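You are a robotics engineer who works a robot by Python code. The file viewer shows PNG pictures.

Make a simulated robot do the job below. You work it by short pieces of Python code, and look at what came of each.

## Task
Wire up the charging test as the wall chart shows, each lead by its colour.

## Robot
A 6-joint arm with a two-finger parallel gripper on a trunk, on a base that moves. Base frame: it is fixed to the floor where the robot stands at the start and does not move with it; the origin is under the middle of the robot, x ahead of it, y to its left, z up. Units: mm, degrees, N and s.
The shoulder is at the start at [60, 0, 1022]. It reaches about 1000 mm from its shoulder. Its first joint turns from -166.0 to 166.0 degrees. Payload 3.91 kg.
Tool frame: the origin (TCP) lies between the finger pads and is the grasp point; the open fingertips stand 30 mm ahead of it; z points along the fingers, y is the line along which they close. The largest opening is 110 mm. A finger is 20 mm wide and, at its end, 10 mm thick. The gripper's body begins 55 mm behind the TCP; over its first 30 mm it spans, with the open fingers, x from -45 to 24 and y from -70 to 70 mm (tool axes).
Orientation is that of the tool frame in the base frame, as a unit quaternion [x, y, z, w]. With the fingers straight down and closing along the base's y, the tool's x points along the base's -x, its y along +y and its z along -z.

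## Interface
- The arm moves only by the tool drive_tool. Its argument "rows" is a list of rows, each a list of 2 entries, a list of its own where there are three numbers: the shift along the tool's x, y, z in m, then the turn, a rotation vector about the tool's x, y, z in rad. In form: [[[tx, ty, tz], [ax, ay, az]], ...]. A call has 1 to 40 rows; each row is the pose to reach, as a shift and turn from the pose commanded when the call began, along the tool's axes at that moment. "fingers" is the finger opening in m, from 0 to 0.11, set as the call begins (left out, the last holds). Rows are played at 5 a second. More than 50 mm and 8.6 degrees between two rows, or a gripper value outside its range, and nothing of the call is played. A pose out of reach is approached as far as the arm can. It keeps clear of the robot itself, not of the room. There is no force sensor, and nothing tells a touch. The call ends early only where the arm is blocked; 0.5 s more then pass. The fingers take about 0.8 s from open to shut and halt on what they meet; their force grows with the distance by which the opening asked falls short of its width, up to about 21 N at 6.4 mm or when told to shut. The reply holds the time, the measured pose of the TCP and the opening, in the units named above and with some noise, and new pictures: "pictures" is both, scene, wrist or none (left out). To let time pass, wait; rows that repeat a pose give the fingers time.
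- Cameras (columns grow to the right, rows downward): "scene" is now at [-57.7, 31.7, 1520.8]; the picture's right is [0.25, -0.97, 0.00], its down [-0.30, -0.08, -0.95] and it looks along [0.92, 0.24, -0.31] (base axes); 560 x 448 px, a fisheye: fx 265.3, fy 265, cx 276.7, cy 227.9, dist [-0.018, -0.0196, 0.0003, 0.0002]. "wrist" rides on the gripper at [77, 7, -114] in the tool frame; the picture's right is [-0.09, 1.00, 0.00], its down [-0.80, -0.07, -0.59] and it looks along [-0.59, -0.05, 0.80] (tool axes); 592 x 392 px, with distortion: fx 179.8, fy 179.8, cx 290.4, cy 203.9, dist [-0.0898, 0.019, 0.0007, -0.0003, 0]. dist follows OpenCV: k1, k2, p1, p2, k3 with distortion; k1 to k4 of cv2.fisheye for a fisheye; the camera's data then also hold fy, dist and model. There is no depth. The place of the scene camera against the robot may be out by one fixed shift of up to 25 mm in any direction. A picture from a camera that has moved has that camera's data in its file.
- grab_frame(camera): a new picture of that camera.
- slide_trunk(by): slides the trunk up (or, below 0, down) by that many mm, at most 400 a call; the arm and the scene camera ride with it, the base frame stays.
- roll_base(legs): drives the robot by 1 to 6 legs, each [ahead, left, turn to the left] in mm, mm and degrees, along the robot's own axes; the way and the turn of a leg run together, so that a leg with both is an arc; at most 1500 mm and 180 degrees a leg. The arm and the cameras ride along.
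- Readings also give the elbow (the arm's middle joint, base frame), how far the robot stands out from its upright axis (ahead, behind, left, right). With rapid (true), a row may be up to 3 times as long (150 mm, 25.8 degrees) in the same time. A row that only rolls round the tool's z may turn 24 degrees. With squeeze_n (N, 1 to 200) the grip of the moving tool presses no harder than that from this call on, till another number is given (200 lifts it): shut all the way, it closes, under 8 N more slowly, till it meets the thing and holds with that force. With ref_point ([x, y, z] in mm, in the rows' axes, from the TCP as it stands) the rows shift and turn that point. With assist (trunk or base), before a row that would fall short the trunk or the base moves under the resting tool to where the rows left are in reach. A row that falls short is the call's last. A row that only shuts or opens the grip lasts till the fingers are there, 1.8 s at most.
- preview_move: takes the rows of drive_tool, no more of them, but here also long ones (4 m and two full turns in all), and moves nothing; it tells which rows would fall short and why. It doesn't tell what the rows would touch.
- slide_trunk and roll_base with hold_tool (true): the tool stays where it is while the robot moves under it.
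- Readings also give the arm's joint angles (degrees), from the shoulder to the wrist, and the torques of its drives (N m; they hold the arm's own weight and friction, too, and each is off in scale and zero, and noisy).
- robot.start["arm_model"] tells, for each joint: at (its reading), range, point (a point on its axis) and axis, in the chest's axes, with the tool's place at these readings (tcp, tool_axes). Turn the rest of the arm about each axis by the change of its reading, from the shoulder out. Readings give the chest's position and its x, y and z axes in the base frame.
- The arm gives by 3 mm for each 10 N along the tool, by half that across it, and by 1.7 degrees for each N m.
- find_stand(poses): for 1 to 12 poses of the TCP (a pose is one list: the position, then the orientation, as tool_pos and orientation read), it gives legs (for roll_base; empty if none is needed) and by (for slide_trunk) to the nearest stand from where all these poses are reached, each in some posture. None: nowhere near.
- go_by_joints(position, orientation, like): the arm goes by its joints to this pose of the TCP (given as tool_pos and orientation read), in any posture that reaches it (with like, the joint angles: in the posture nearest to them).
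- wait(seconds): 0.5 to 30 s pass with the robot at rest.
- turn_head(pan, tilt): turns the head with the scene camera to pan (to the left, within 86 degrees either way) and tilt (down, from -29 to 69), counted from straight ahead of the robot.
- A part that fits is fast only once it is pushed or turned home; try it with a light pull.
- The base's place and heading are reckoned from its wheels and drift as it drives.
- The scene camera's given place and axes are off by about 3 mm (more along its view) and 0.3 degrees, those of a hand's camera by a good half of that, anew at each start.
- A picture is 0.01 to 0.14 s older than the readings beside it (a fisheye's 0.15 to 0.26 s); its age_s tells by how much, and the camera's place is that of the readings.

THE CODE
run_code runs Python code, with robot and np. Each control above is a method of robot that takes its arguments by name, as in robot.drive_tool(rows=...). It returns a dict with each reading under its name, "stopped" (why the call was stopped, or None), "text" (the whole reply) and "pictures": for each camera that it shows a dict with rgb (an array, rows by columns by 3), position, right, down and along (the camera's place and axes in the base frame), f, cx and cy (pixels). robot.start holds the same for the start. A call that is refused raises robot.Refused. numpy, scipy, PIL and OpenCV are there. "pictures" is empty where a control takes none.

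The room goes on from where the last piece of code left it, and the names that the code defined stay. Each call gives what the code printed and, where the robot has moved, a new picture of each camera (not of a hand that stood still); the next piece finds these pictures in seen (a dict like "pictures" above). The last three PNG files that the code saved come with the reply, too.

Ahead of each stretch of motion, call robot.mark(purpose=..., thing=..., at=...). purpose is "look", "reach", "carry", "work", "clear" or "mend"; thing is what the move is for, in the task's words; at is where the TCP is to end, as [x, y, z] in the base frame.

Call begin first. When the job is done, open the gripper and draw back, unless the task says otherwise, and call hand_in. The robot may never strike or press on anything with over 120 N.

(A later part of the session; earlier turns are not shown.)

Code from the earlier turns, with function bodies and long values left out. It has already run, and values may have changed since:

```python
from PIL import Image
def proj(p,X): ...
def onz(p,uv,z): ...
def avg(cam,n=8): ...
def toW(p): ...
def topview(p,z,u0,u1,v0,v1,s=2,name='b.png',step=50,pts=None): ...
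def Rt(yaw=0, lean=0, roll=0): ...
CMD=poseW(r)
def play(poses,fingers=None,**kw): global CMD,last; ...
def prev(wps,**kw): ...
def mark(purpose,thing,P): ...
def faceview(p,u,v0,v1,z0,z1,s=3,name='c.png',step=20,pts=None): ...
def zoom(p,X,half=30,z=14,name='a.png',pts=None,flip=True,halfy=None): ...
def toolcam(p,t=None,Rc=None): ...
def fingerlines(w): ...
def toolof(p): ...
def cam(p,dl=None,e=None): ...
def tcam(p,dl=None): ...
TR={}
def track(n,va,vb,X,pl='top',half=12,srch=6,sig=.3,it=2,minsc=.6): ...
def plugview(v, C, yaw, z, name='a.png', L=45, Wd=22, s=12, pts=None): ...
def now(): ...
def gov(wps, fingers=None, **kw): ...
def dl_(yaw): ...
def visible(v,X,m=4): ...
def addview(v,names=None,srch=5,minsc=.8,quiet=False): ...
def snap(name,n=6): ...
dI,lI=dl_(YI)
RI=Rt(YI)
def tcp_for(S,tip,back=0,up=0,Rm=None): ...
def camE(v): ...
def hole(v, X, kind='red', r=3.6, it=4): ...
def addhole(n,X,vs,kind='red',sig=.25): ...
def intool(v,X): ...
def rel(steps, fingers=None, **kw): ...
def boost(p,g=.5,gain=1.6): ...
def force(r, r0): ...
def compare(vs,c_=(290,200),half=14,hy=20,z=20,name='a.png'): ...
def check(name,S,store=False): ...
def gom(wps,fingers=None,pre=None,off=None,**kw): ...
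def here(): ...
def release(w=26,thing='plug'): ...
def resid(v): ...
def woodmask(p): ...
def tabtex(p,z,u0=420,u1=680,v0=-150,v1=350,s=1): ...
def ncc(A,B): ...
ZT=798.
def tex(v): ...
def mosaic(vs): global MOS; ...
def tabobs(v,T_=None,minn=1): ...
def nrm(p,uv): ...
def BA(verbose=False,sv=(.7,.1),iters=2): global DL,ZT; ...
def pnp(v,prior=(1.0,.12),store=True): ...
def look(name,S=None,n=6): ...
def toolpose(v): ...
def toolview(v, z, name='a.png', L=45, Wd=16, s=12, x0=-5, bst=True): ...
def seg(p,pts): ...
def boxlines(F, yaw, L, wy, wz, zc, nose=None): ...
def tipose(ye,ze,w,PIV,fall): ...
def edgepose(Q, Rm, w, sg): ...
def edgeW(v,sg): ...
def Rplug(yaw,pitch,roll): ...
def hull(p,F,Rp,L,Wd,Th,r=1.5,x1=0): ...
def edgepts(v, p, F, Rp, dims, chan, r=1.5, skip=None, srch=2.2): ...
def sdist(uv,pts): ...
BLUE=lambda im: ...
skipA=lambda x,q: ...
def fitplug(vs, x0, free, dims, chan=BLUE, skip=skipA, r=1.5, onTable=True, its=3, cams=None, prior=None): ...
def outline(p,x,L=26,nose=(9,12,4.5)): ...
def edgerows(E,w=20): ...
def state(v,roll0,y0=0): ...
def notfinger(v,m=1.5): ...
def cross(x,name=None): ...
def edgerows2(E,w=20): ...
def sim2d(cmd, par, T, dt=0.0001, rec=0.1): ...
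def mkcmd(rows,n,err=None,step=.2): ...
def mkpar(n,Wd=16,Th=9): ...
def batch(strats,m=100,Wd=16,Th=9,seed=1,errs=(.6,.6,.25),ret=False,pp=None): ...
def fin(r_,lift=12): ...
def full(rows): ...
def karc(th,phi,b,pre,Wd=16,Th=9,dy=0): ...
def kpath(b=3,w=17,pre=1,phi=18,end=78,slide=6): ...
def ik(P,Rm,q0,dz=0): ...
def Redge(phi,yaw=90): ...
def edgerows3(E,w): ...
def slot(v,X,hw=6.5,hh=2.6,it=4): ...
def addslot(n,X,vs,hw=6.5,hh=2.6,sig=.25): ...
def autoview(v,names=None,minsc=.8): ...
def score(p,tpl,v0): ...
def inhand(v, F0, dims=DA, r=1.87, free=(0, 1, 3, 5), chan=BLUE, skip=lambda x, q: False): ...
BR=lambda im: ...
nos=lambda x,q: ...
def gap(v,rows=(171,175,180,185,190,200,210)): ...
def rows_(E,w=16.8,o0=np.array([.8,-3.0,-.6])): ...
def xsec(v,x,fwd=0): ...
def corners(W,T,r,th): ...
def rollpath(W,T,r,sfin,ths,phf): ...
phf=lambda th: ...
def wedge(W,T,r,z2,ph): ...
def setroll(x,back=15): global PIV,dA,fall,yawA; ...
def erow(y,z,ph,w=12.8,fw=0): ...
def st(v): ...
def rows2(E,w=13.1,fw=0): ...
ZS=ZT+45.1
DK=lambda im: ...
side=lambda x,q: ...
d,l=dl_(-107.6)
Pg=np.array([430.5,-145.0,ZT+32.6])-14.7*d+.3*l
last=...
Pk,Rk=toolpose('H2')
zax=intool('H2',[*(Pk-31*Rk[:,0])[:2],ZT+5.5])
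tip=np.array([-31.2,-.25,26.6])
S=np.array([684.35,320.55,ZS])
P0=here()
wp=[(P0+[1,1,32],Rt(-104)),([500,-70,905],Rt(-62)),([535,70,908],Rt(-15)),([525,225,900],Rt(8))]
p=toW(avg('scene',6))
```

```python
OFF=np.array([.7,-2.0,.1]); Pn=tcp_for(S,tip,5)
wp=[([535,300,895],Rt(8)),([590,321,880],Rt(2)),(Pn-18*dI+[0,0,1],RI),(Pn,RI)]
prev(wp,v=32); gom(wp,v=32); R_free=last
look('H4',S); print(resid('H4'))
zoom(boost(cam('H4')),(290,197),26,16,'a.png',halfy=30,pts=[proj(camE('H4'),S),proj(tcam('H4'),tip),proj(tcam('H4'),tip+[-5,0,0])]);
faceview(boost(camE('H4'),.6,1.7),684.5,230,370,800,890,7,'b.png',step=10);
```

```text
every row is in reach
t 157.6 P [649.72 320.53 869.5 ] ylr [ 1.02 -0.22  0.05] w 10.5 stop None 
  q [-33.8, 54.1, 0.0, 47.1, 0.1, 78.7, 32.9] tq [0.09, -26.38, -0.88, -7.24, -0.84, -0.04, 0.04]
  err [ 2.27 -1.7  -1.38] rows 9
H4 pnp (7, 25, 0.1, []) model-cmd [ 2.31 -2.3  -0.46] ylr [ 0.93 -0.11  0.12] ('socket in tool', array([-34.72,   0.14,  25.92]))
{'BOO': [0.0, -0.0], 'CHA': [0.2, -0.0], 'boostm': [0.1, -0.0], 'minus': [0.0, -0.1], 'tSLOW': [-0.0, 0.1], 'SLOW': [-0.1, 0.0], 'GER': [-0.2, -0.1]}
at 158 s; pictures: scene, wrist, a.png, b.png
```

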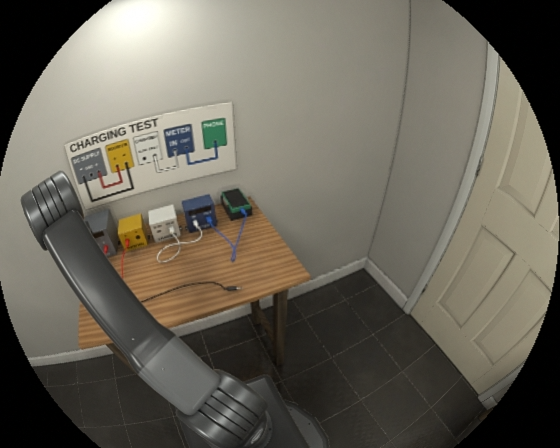

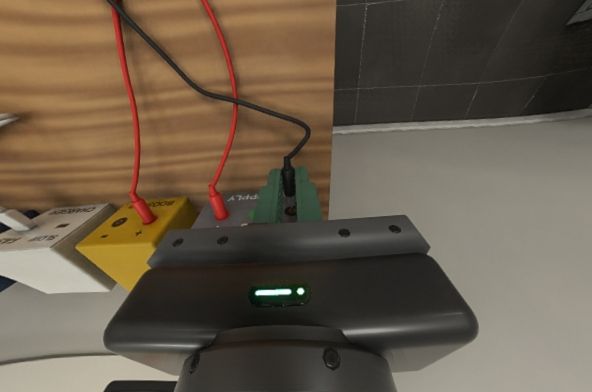

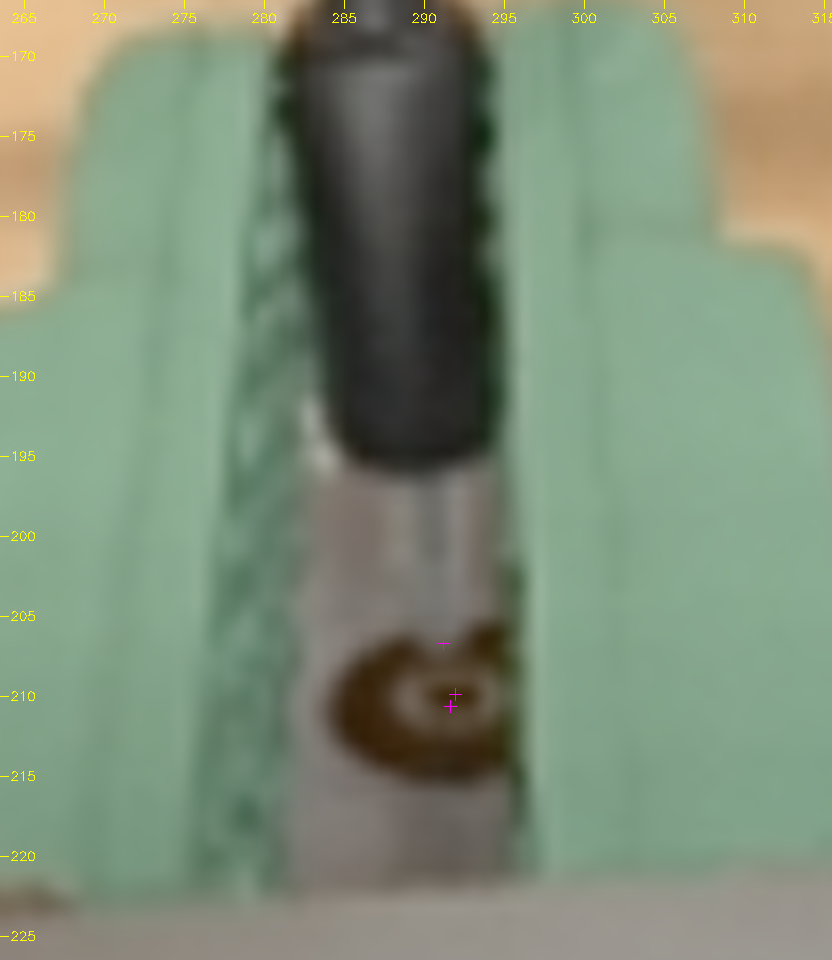

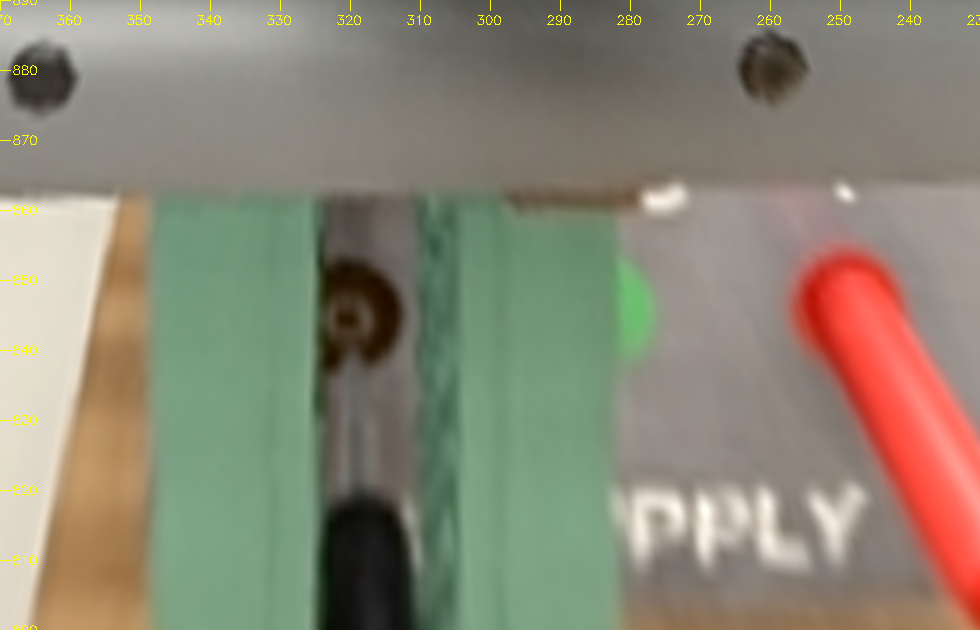

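```python
TR['S-']['dead']=True
mark('work','black plug into DC supply minus',tcp_for(S,tip,-16))
rel([(1.5,.1,.7),(4.2,.1,.7),(7.5,.1,.7)])
look('H5',S); print(force(last,R_free)); compare(['H4','H5'],(290,197),16,26,16)
```

```text
t 158.5 P [658.78 319.95 870.3 ] ylr [ 1.02 -0.22  0.05] w 10.5 stop None 
  q [-33.5, 55.0, 0.0, 45.1, 0.2, 79.8, 32.5] tq [-0.38, -26.15, -0.84, -8.06, -1.04, 0.04, 0.12]
  err [ 3.83 -2.5  -1.28] rows 3
  cam-tool [ 1.1  -2.9  -0.79] [ 1.07 -0.15  0.12]
H5 pnp (5, 24, 0.08, []) model-cmd [ 1.96 -2.45 -0.39] ylr [ 1.04 -0.14  0.19] ('socket in tool', array([-27.5 ,  -0.14,  26.74]))
[ 0.29  0.02 -1.46]
at 159 s; pictures: scene, wrist, a.png
```

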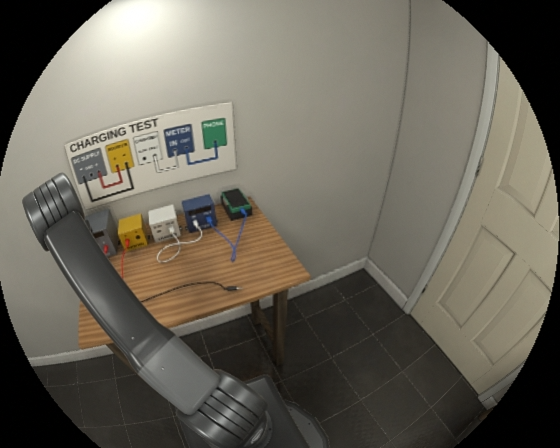

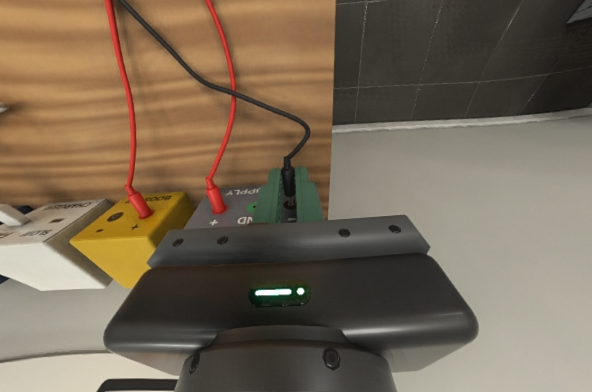

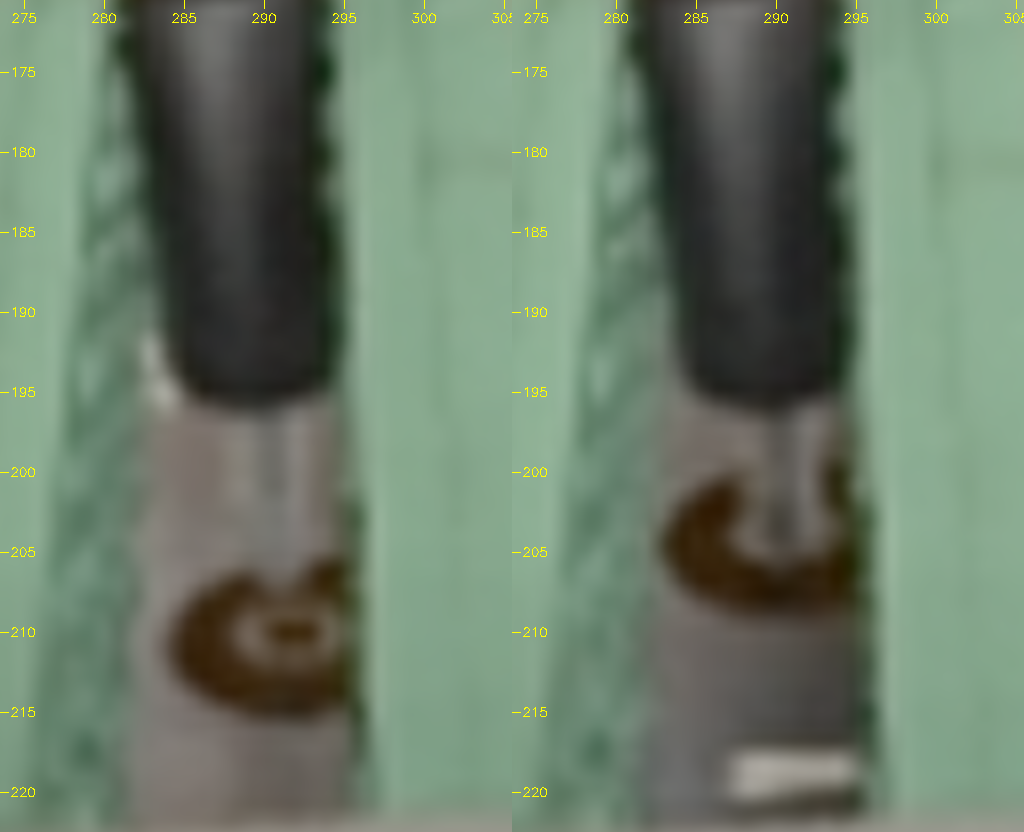

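```python
rel([(4.5,0,.1),(9,0,.2),(13,0,.2),(15.8,0,.2)]); look('H6',S); print(force(last,R_free))
compare(['H5','H6','n'],(290,187),16,30,14)
```

```text
t 159.8 P [669.8  319.43 870.  ] ylr [ 1.02 -0.61 -0.11] w 10.5 stop None 
  q [-32.9, 57.2, 0.0, 41.0, 0.3, 82.3, 31.9] tq [1.36, -26.96, -0.71, -10.61, -1.51, -1.64, 0.01]
  err [-0.94 -3.27 -1.78] rows 4
  cam-tool [-0.21 -2.53  0.01] [ 1.   -0.62 -0.13]
H6 pnp (5, 23, 0.16, []) model-cmd [-1.3  -2.04 -0.5 ] ylr [ 0.92 -0.61 -0.07] ('socket in tool', array([-15.19,  -0.34,  26.75]))
[-7.21 -1.8  -1.22]
at 160 s; pictures: scene, wrist, a.png
```

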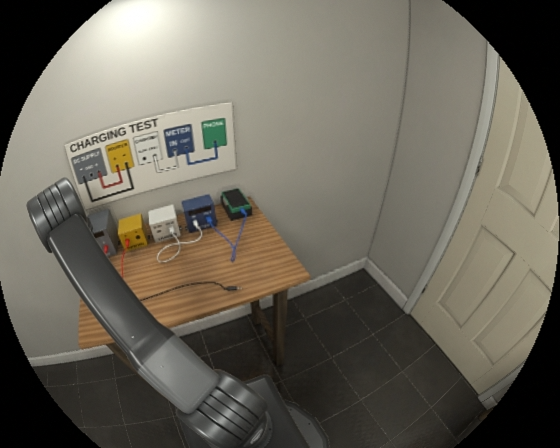

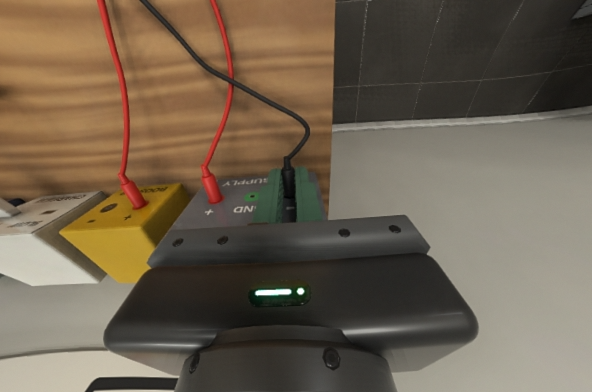

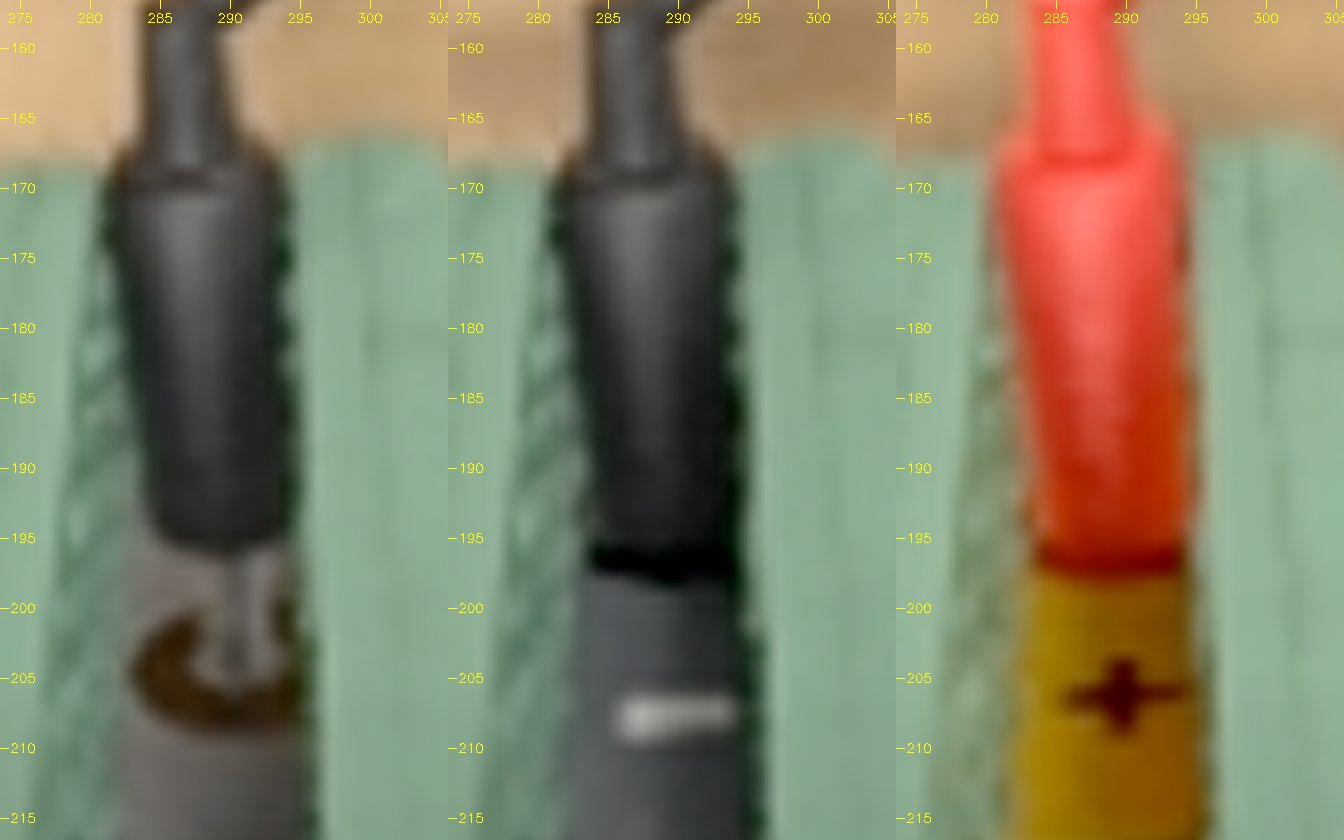

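```python
rel([(1.6,0,0)]); look('H7',S); print(force(last,R_free))
rel([(-3.5,0,0),(-6.2,0,0)]); look('H8',S); print(force(last,R_free))
compare(['H6','H7','H8'],(290,190),14,26,14)
p=toW(avg('scene',10)); topview(p,797,330,720,-330,370,1.8,'b.png');
```

```text
t 160.2 P [670.21 319.37 870.  ] ylr [ 1.13 -0.72 -0.08] w 10.5 stop None 
  q [-32.8, 57.3, 0.0, 40.7, 0.4, 82.5, 31.8] tq [1.66, -26.86, -0.87, -11.5, -1.98, -2.48, 0.12]
  err [-2.13 -3.35 -1.78] rows 1
  cam-tool [-2.7  -2.36 -1.01] [ 0.94 -0.7  -0.04]
H7 pnp (5, 23, 0.15, []) model-cmd [-2.4  -2.26 -0.56] ylr [ 0.98 -0.67 -0.03] ('socket in tool', array([-14.66,  -0.2 ,  26.71]))
[-10.98  -2.57  -1.14]
t 160.8 P [669.95 319.26 869.8 ] ylr [ 1.02 -0.09  0.14] w 10.5 stop None 
  q [-33.0, 56.6, 0.0, 42.0, 0.1, 81.2, 32.0] tq [-0.67, -27.22, -0.91, -7.71, -0.9, 0.83, 0.13]
  err [ 3.8  -3.36 -1.98] rows 2
  cam-tool [ 2.55 -1.01 -1.16] [1.09 0.03 0.15]
H8 pnp (5, 21, 0.12, []) model-cmd [ 3.32 -1.7  -0.57] ylr [0.97 0.04 0.11] ('socket in tool', array([-14.86,  -0.45,  26.87]))
[ 3.76  1.17 -3.34]
at 161 s; pictures: scene, wrist, a.png, b.png
```

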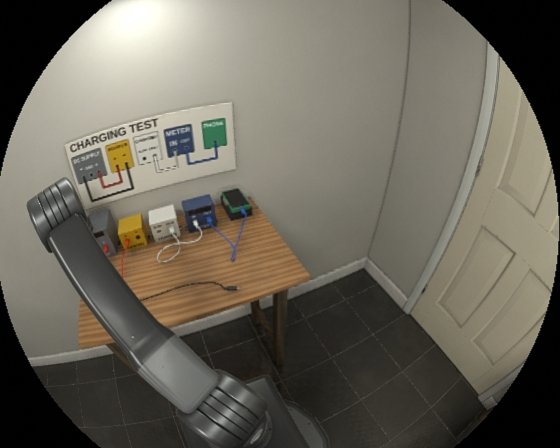

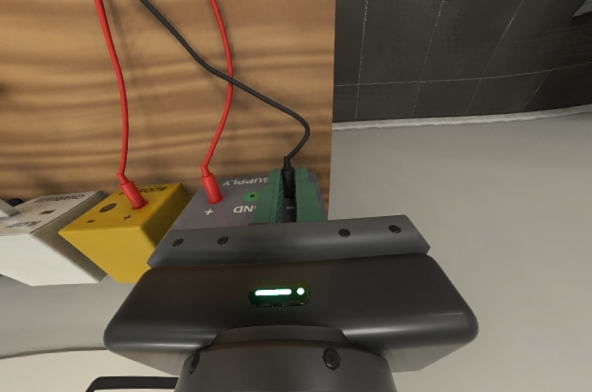

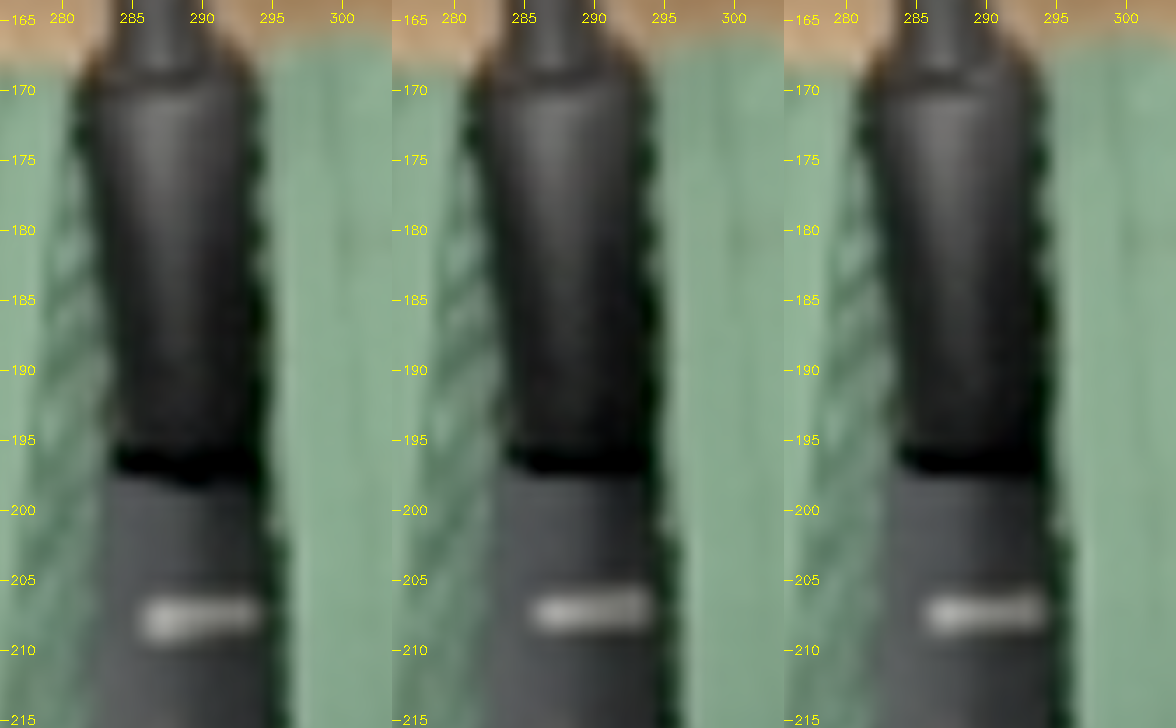

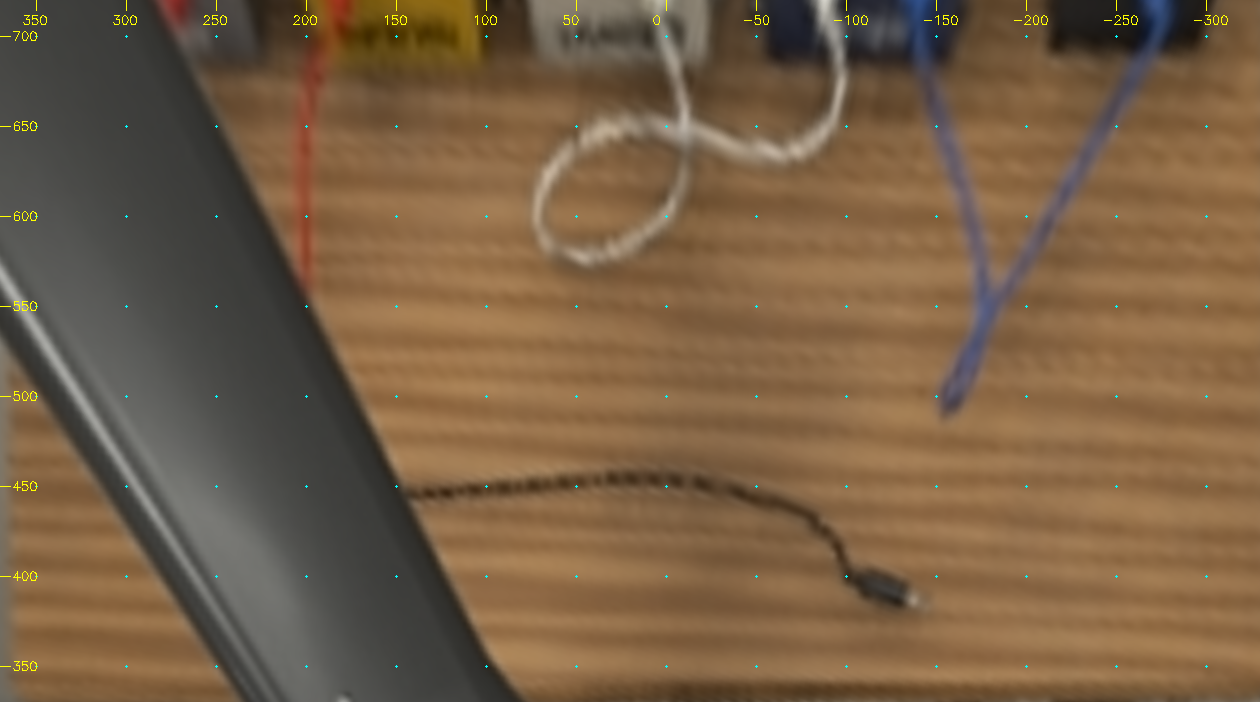

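```python
OFF=np.array([1.5,-2.2,-.3])
P0=here()
mark('clear','black plug in DC supply minus',P0+[-3,0,48])
release(26)
d,l=dl_(-107.6); F2_=np.array([392.5,-134.0,ZT+5.5])-.5*d
Pg=F2_-15*d+.3*l; Pg[2]=ZT+32.4
mark('reach','black lead, second plug',Pg)
OFF=np.array([.7,-2.5,-.1])
wp=[(P0+[-3,0,48],RI),([570,220,935],Rt(-18)),([440,-60,905],Rt(-88)),(Pg+[0,0,32],Rt(-107.6))]
prev(wp,v=45); gom(wp,v=45)
look('J1')
Image.fromarray(np.vstack([plugview(boost(camE(v),.7,1.3),F2_,-107.6,ZT+5.5,None,L=45,Wd=16,s=12) for v in ('J1','H0')])).save('a.png')
```

```text
t 161.4 P [667.53 321.01 871.4 ] ylr [1.02 0.14 0.09] w 25.9 stop None 
  q [-33.1, 56.3, 0.0, 42.5, 0.1, 80.9, 32.0] tq [0.32, -25.68, -1.06, -7.88, -0.86, 0.15, 0.1]
  err [ 1.39 -1.62 -0.38] rows 1
every row is in reach
t 166.4 P [ 400.25 -118.54  864.1 ] ylr [-107.36   -0.17   -0.15] w 25.9 stop None 
  q [9.4, 19.3, 0.0, 107.8, 0.1, 52.9, 97.9] tq [0.55, -11.12, -0.95, -5.56, -0.68, 0.09, 0.06]
  err [ 3.48 -1.73  0.32] rows 19
J1 pnp (0, 22, 0.07, []) model-cmd [ 2.47 -3.38 -0.98] ylr [-107.28   -0.1    -0.09]
at 166 s; pictures: scene, wrist, a.png
```

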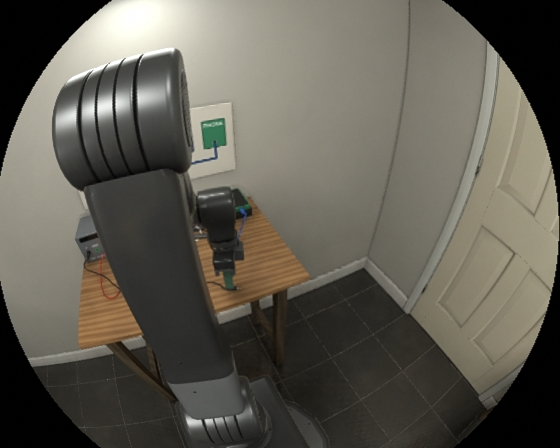

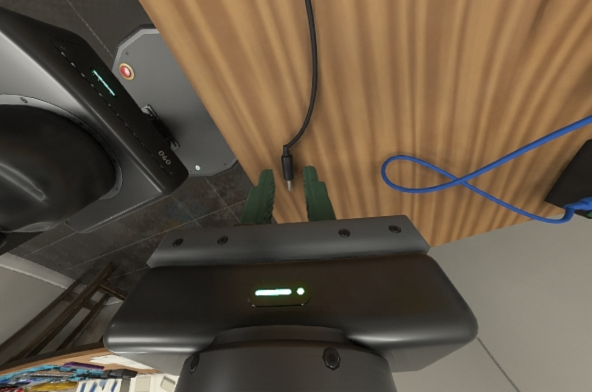

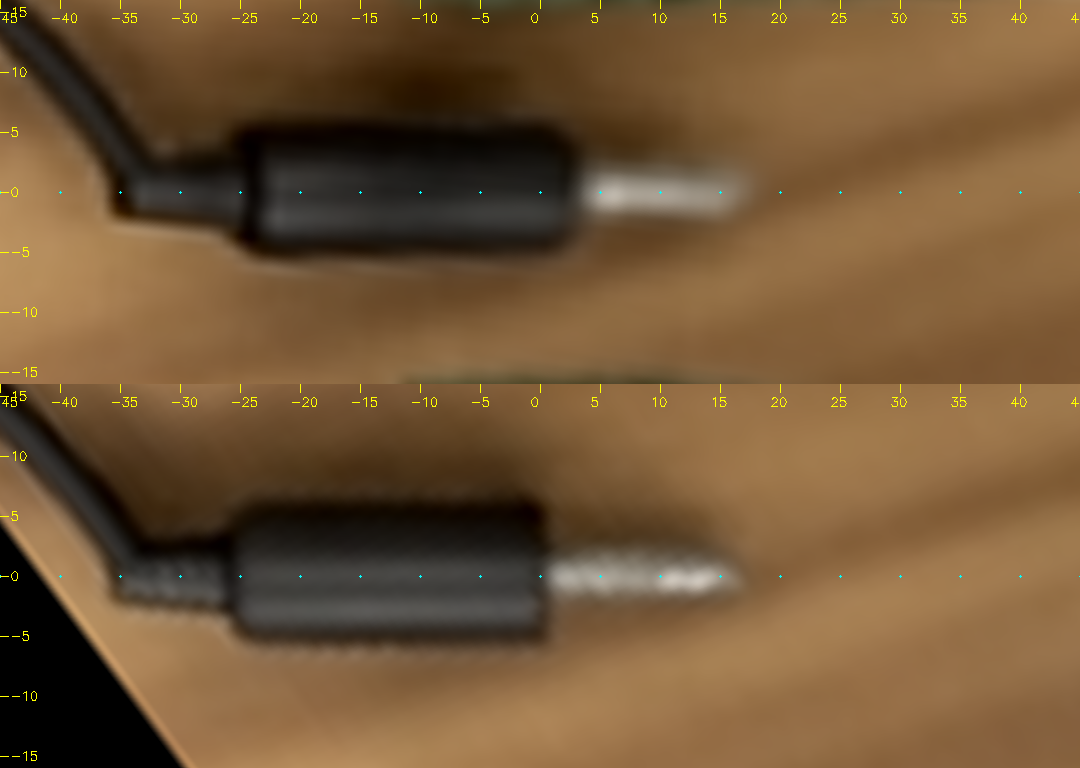

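```python
OFF=np.array([1.5,-3.2,-.5]); Pg2=Pg+.6*d
gom([(Pg2,Rt(-107.8))],v=16,acc=.5)
look('J2'); print(toolpose('J2')[0]-Pg2, intool('J2',F2_+16.5*d))
e_=intool('J2',F2_+1*d)
if abs(e_[1])<3 and 25.5<e_[2]<28.2:
    play([CMD],fingers=0)
    look('J3'); Pk,Rk=toolpose('J3'); zax=intool('J3',[*(Pk-31*Rk[:,0])[:2],ZT+5.5]); print(zax)
    Image.fromarray(np.vstack([toolview('H2',26.6,None),toolview('J3',zax[2],None)])).save('a.png')
for v in ('H4','H5','H6','H8','l','e'): print(v,np.round(onz(camE(v),TR['boostm']['obs'][v],ZS),1) if v in TR['boostm']['obs'] else None)
ims=[faceview(boost(camE(v),.7,1.3),687.4,104,144,824,868,12,None,step=5,) for v in ('b','c','l','H8')]
Image.fromarray(np.hstack(ims)).save('b.png')
```

```text
t 167.6 P [ 399.43 -119.5   831.5 ] ylr [-107.84   -0.08   -0.08] w 25.9 stop None 
  q [9.6, 22.9, 0.0, 109.9, 0.2, 47.4, 98.2] tq [0.62, -12.08, -0.78, -4.63, -0.66, -0.01, 0.02]
  err [ 3.64 -2.81 -0.68] rows 4
J2 pnp (0, 17, 0.08, []) model-cmd [ 2.24 -2.7  -0.2 ] ylr [-107.83   -0.14   -0.13] 
[0.79 0.33 0.38] [-31.52  -0.76  27.21]
t 168.3 P [ 399.52 -119.54  831.9 ] ylr [-107.84   -0.17   -0.16] w 10.6 stop None 
  q [9.6, 22.8, 0.0, 109.8, 0.2, 47.5, 98.1] tq [0.16, -11.98, -0.86, -4.87, -0.65, -0.06, 0.07]
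  err [ 3.73 -2.85 -0.28] rows 1
J3 pnp (0, 17, 0.08, []) model-cmd [ 2.31 -2.79 -0.06] ylr [-107.83   -0.15   -0.18] 
[-31.08   0.08  27.35]
H4 [687.9 123.5 844.4]
H5 [687.8 123.5 844.4]
H6 [687.8 123.6 844.4]
H8 [687.7 123.6 844.4]
l None
e [687.7 124.  844.4]
at 168 s; pictures: scene, wrist, a.png, b.png
```

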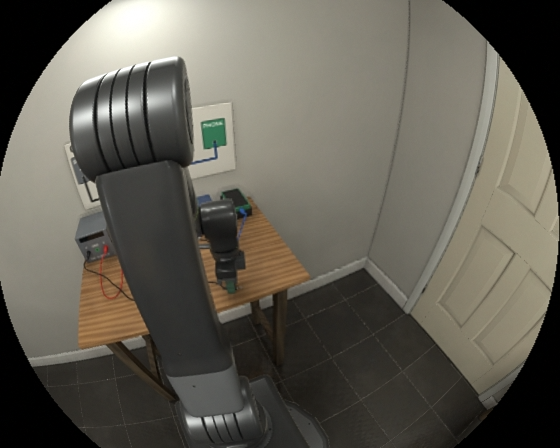

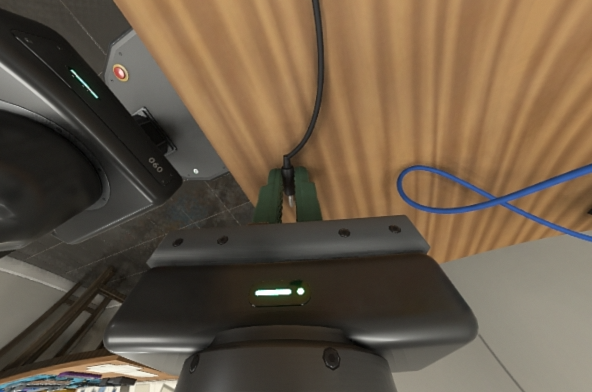

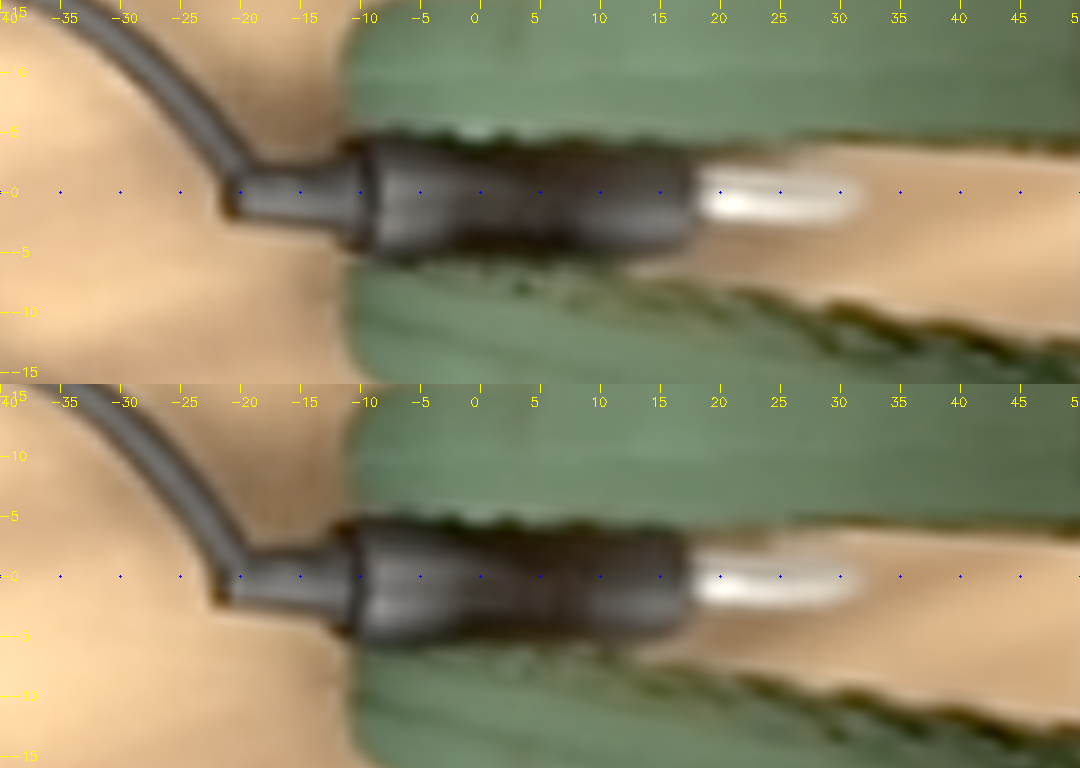

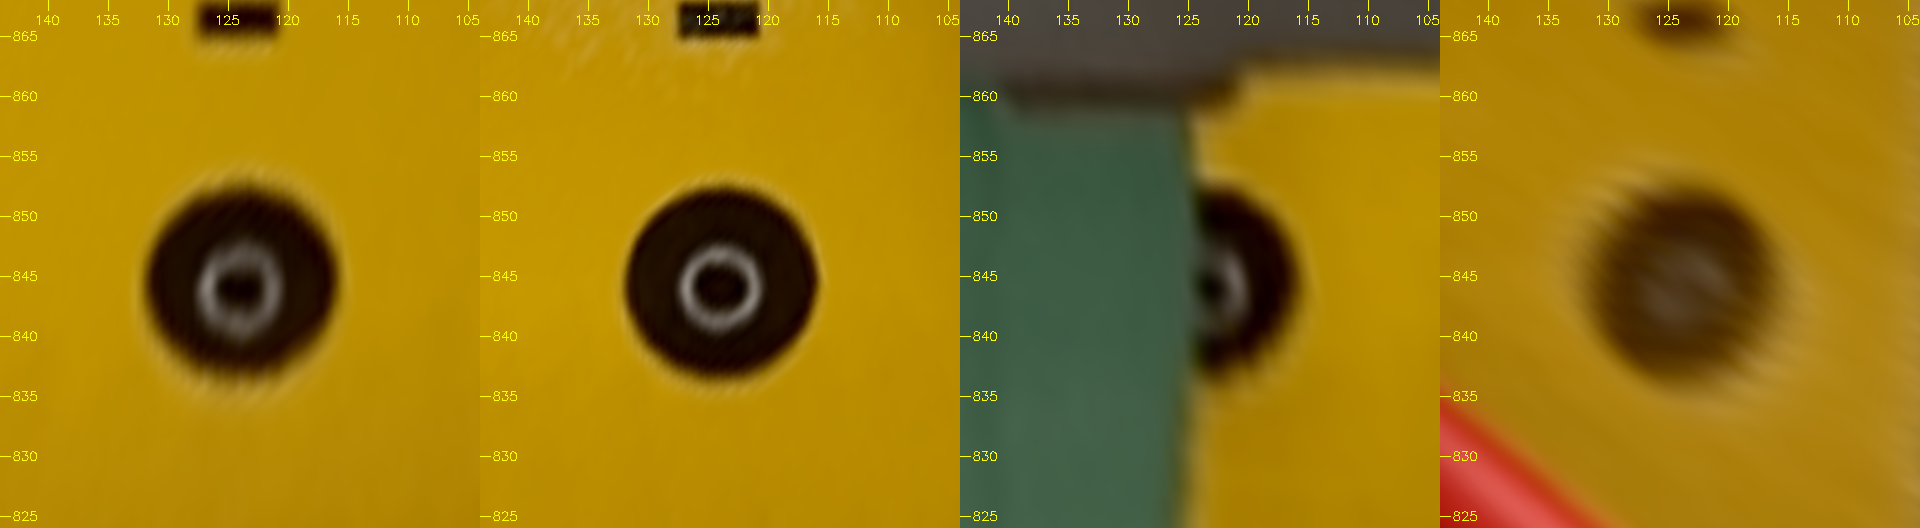

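```python
tip=np.array([-30.8,-.3,27.3]); S=np.array([687.3,124.0,844.3])
OFF=np.array([1.3,-2.0,-.4]); Pn=tcp_for(S,tip,5)
mark('carry','black lead to booster minus',tcp_for(S,tip,-16))
P0=here()
wp=[(P0+[3,0,26],Rt(-104)),([470,-85,895],Rt(-58)),([535,30,908],Rt(-8)),([580,112,890],Rt(6)),(Pn-20*dI+[0,0,2],RI),(Pn,RI)]
prev(wp,v=34); gom(wp,v=34); R_free=last
TR['boostm']['dead']=True
look('K1',S); print(resid('K1'))
zoom(boost(cam('K1')),(290,197),26,16,'a.png',halfy=30,pts=[proj(camE('K1'),S),proj(tcam('K1'),tip),proj(tcam('K1'),tip+[-5,0,0])]);
p=toW(avg('scene',6)); topview(p,797,330,720,-330,370,1.8,'b.png');
```

```text
every row is in reach
t 173.4 P [653.64 124.8  872.3 ] ylr [0.88 0.05 0.22] w 10.6 stop None 
  q [-17.7, 45.6, 0.0, 62.7, 0.2, 71.5, 16.8] tq [0.16, -22.64, -0.95, -7.11, -0.9, 0.1, 0.11]
  err [ 3.44 -0.93  0.3 ] rows 22
K1 pnp (8, 31, 0.12, []) model-cmd [ 2.95 -1.15  0.81] ylr [0.87 0.03 0.25] ('socket in tool', array([-34.11,  -1.35,  28.51]))
{'CHA': [0.0, -0.1], 'SG': [0.0, -0.0], 'DC': [0.0, 0.1], 'SLOW': [0.0, 0.1], 'GER': [-0.1, 0.1], 'tIN': [-0.0, 0.1], 'tOUT': [0.2, -0.0], 'MET': [-0.3, 0.1]}
at 173 s; pictures: scene, wrist, a.png, b.png
```

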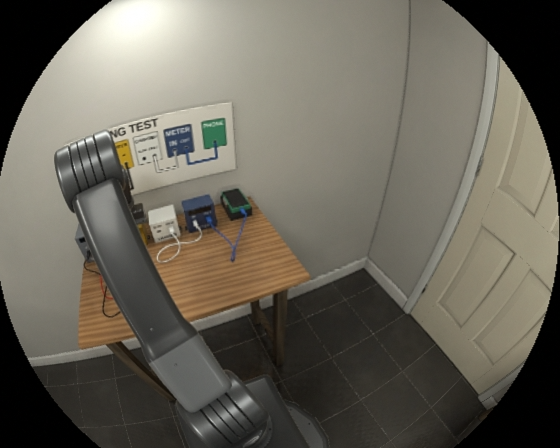

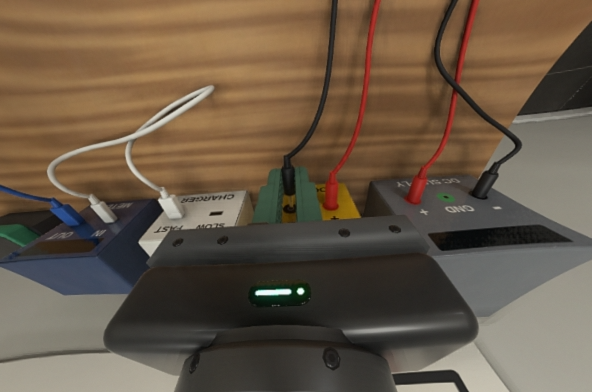

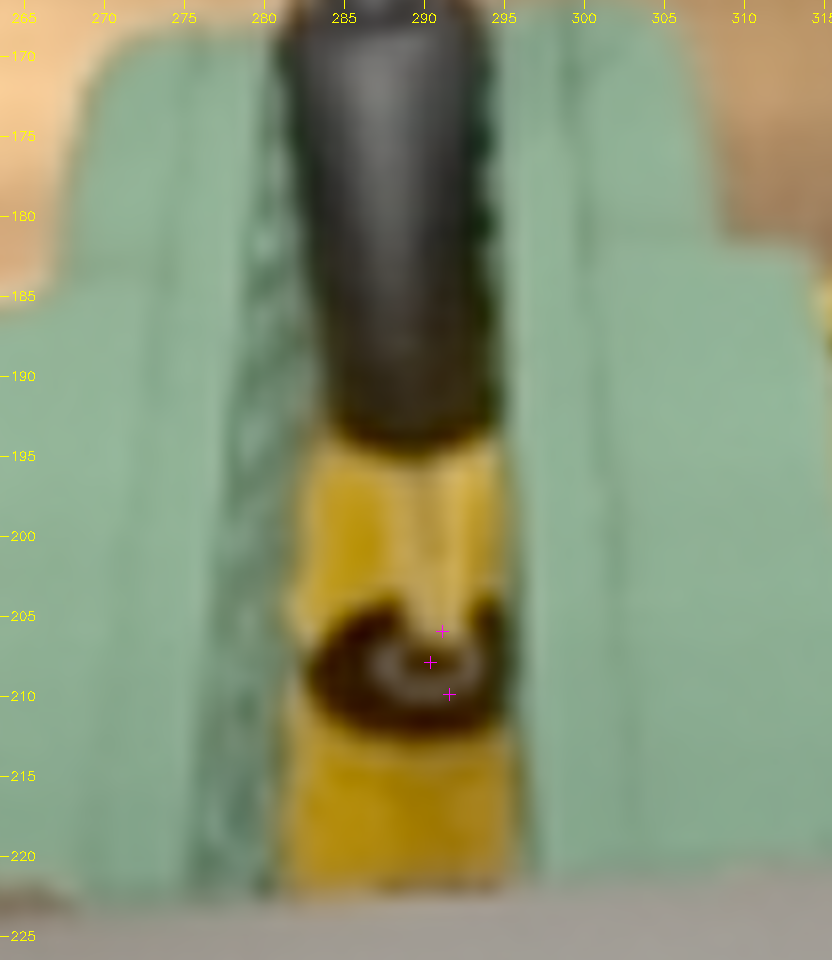

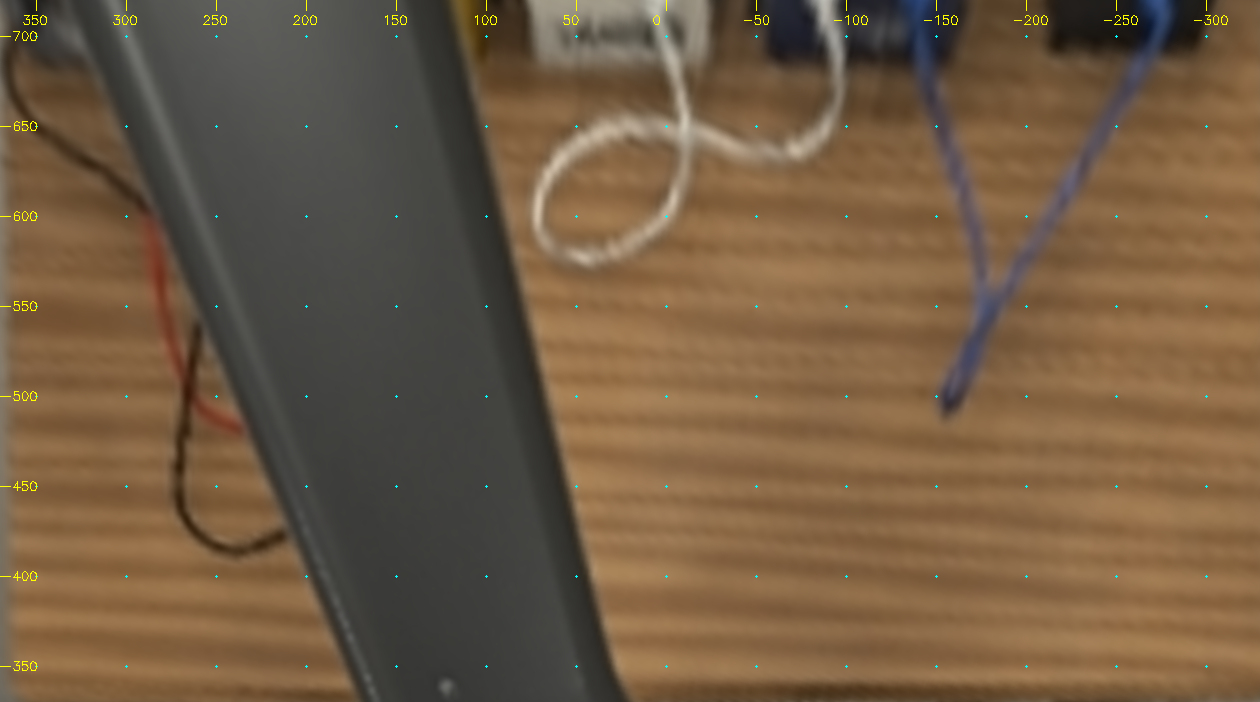

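```python
mark('work','black plug into booster minus',tcp_for(S,tip,-16))
rel([(1.2,-1.1,-1.1),(4,-1.1,-1.1),(7.3,-1.1,-1.1)])
look('K2',S); print(force(last,R_free)); compare(['K1','K2'],(290,197),16,26,16)
```

```text
t 174.3 P [660.18 122.56 869.6 ] ylr [ 0.88 -0.07  0.25] w 10.6 stop None 
  q [-17.4, 46.4, 0.0, 61.6, 0.3, 72.0, 16.4] tq [0.41, -22.68, -0.95, -7.72, -1.04, -0.15, 0.1]
  err [ 2.66 -2.2  -1.3 ] rows 3
  cam-tool [ 0.44 -2.5  -1.4 ] [ 1.   -0.14  0.16]
K2 pnp (8, 29, 0.14, []) model-cmd [ 1.09 -2.19 -0.02] ylr [ 0.9  -0.07  0.27] ('socket in tool', array([-28.62,   0.76,  26.62]))
[-1.21  0.15 -0.2 ]
at 174 s; pictures: scene, wrist, a.png
```

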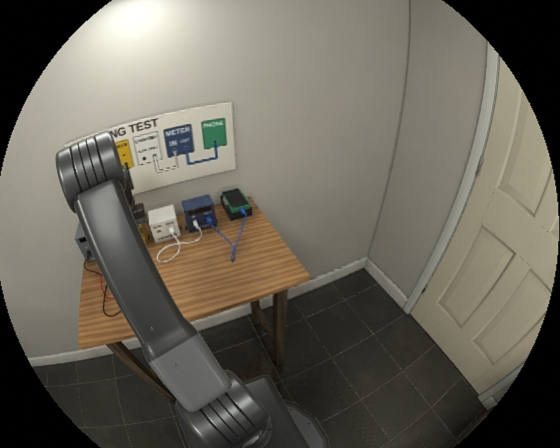

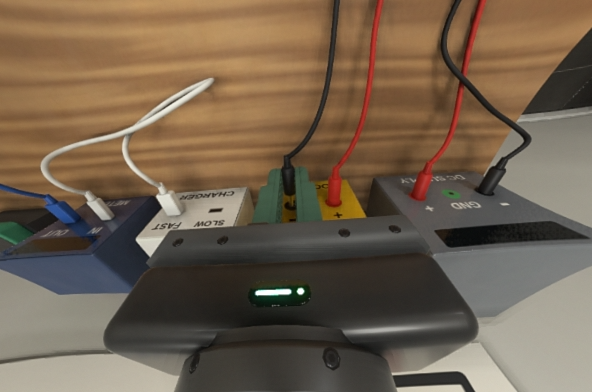

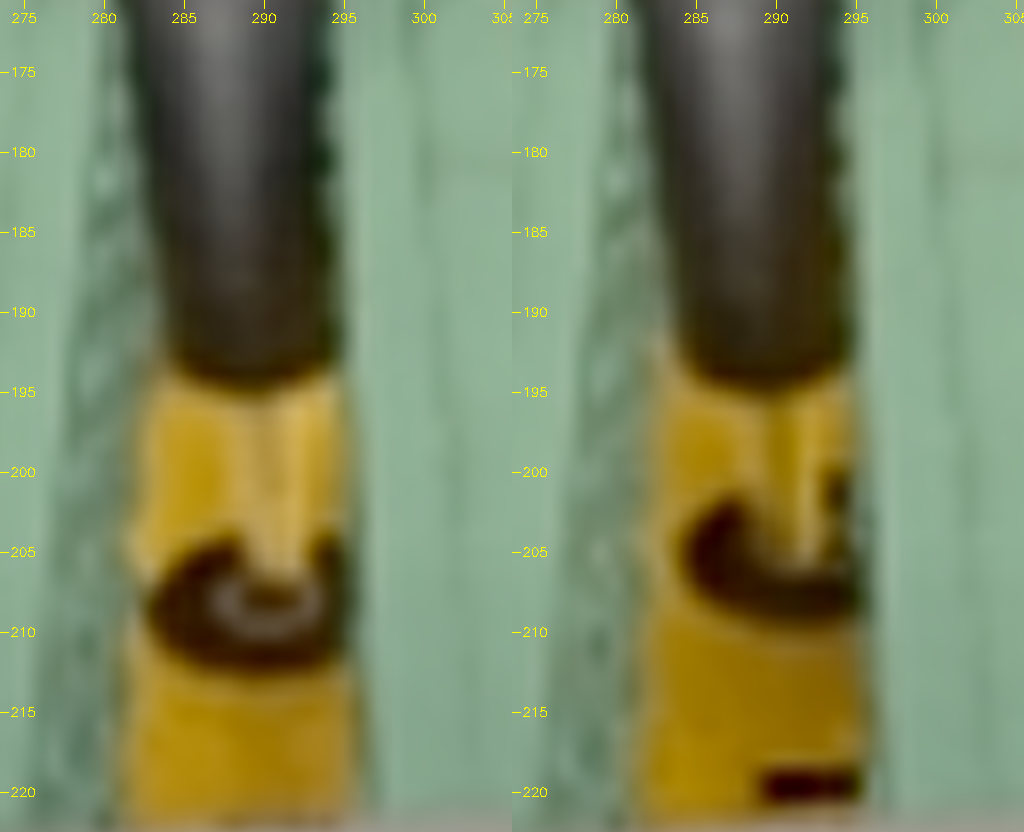

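```python
rel([(.6,.8,.5),(2.6,.8,.5),(5,.8,.5)])
look('K3',S); print(force(last,R_free)); compare(['K2','K3'],(290,197),16,26,16)
```

```text
t 175.3 P [665.28 123.92 870.2 ] ylr [ 1.02 -0.2   0.16] w 10.6 stop None 
  q [-17.3, 47.1, 0.0, 60.3, 0.3, 72.7, 16.3] tq [1.57, -22.85, -0.88, -8.79, -1.34, -0.6, 0.11]
  err [ 2.78 -1.71 -1.2 ] rows 3
  cam-tool [ 1.31 -2.03 -1.17] [ 1.03 -0.25  0.22]
K3 pnp (10, 27, 0.11, []) model-cmd [ 0.92 -1.89 -0.61] ylr [ 0.95 -0.3   0.28] ('socket in tool', array([-24.11,  -0.25,  26.31]))
[-3.59  1.09 -0.26]
at 175 s; pictures: scene, wrist, a.png
```

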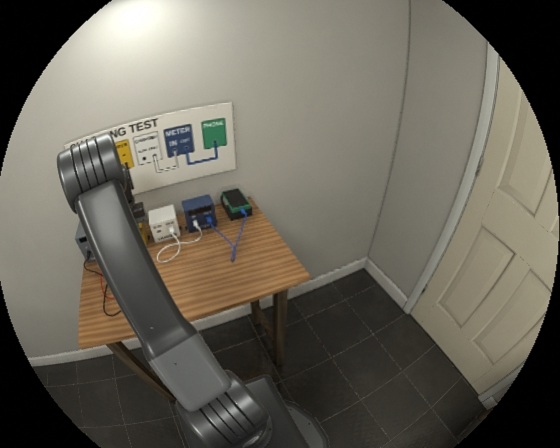

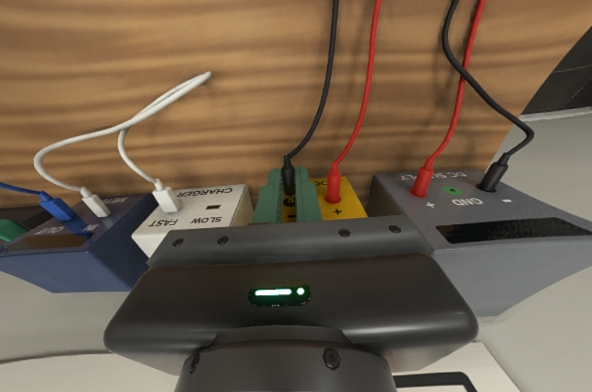

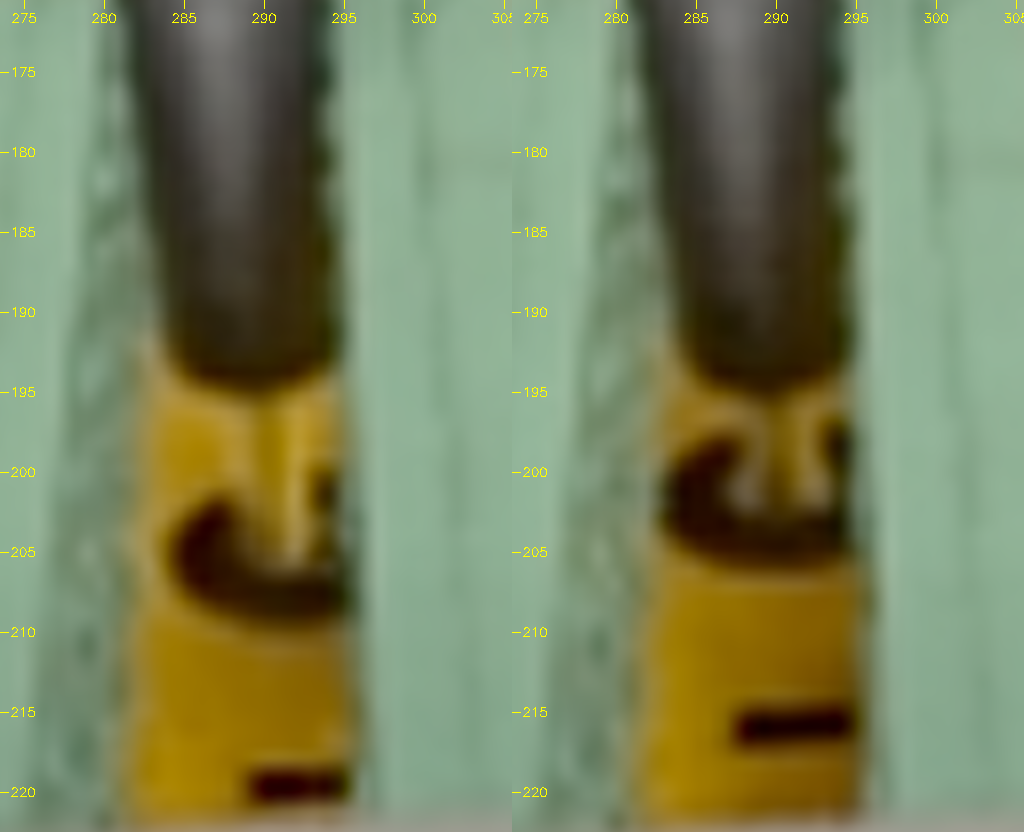

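```python
rel([(4,0,.3),(8,0,.4),(11,0,.4),(13.2,0,.4)]); look('K4',S); print(force(last,R_free))
compare(['K3','K4','n'],(290,187),16,30,14)
```

```text
t 176.3 P [674.67 124.94 870.9 ] ylr [ 1.13 -0.9   0.19] w 10.6 stop None 
  q [-17.0, 48.7, 0.0, 57.2, 0.5, 74.8, 15.9] tq [2.58, -24.48, -0.86, -11.84, -2.0, -2.4, 0.09]
  err [-1.03 -0.9  -0.9 ] rows 4
  cam-tool [-1.57 -1.35 -0.05] [ 1.04 -0.92  0.2 ]
K4 pnp (9, 29, 0.15, []) model-cmd [-1.91 -1.89 -0.77] ylr [ 0.94 -0.86  0.24] ('socket in tool', array([-13.83,  -0.22,  26.62]))
[-11.48   0.98  -1.39]
at 176 s; pictures: scene, wrist, a.png
```

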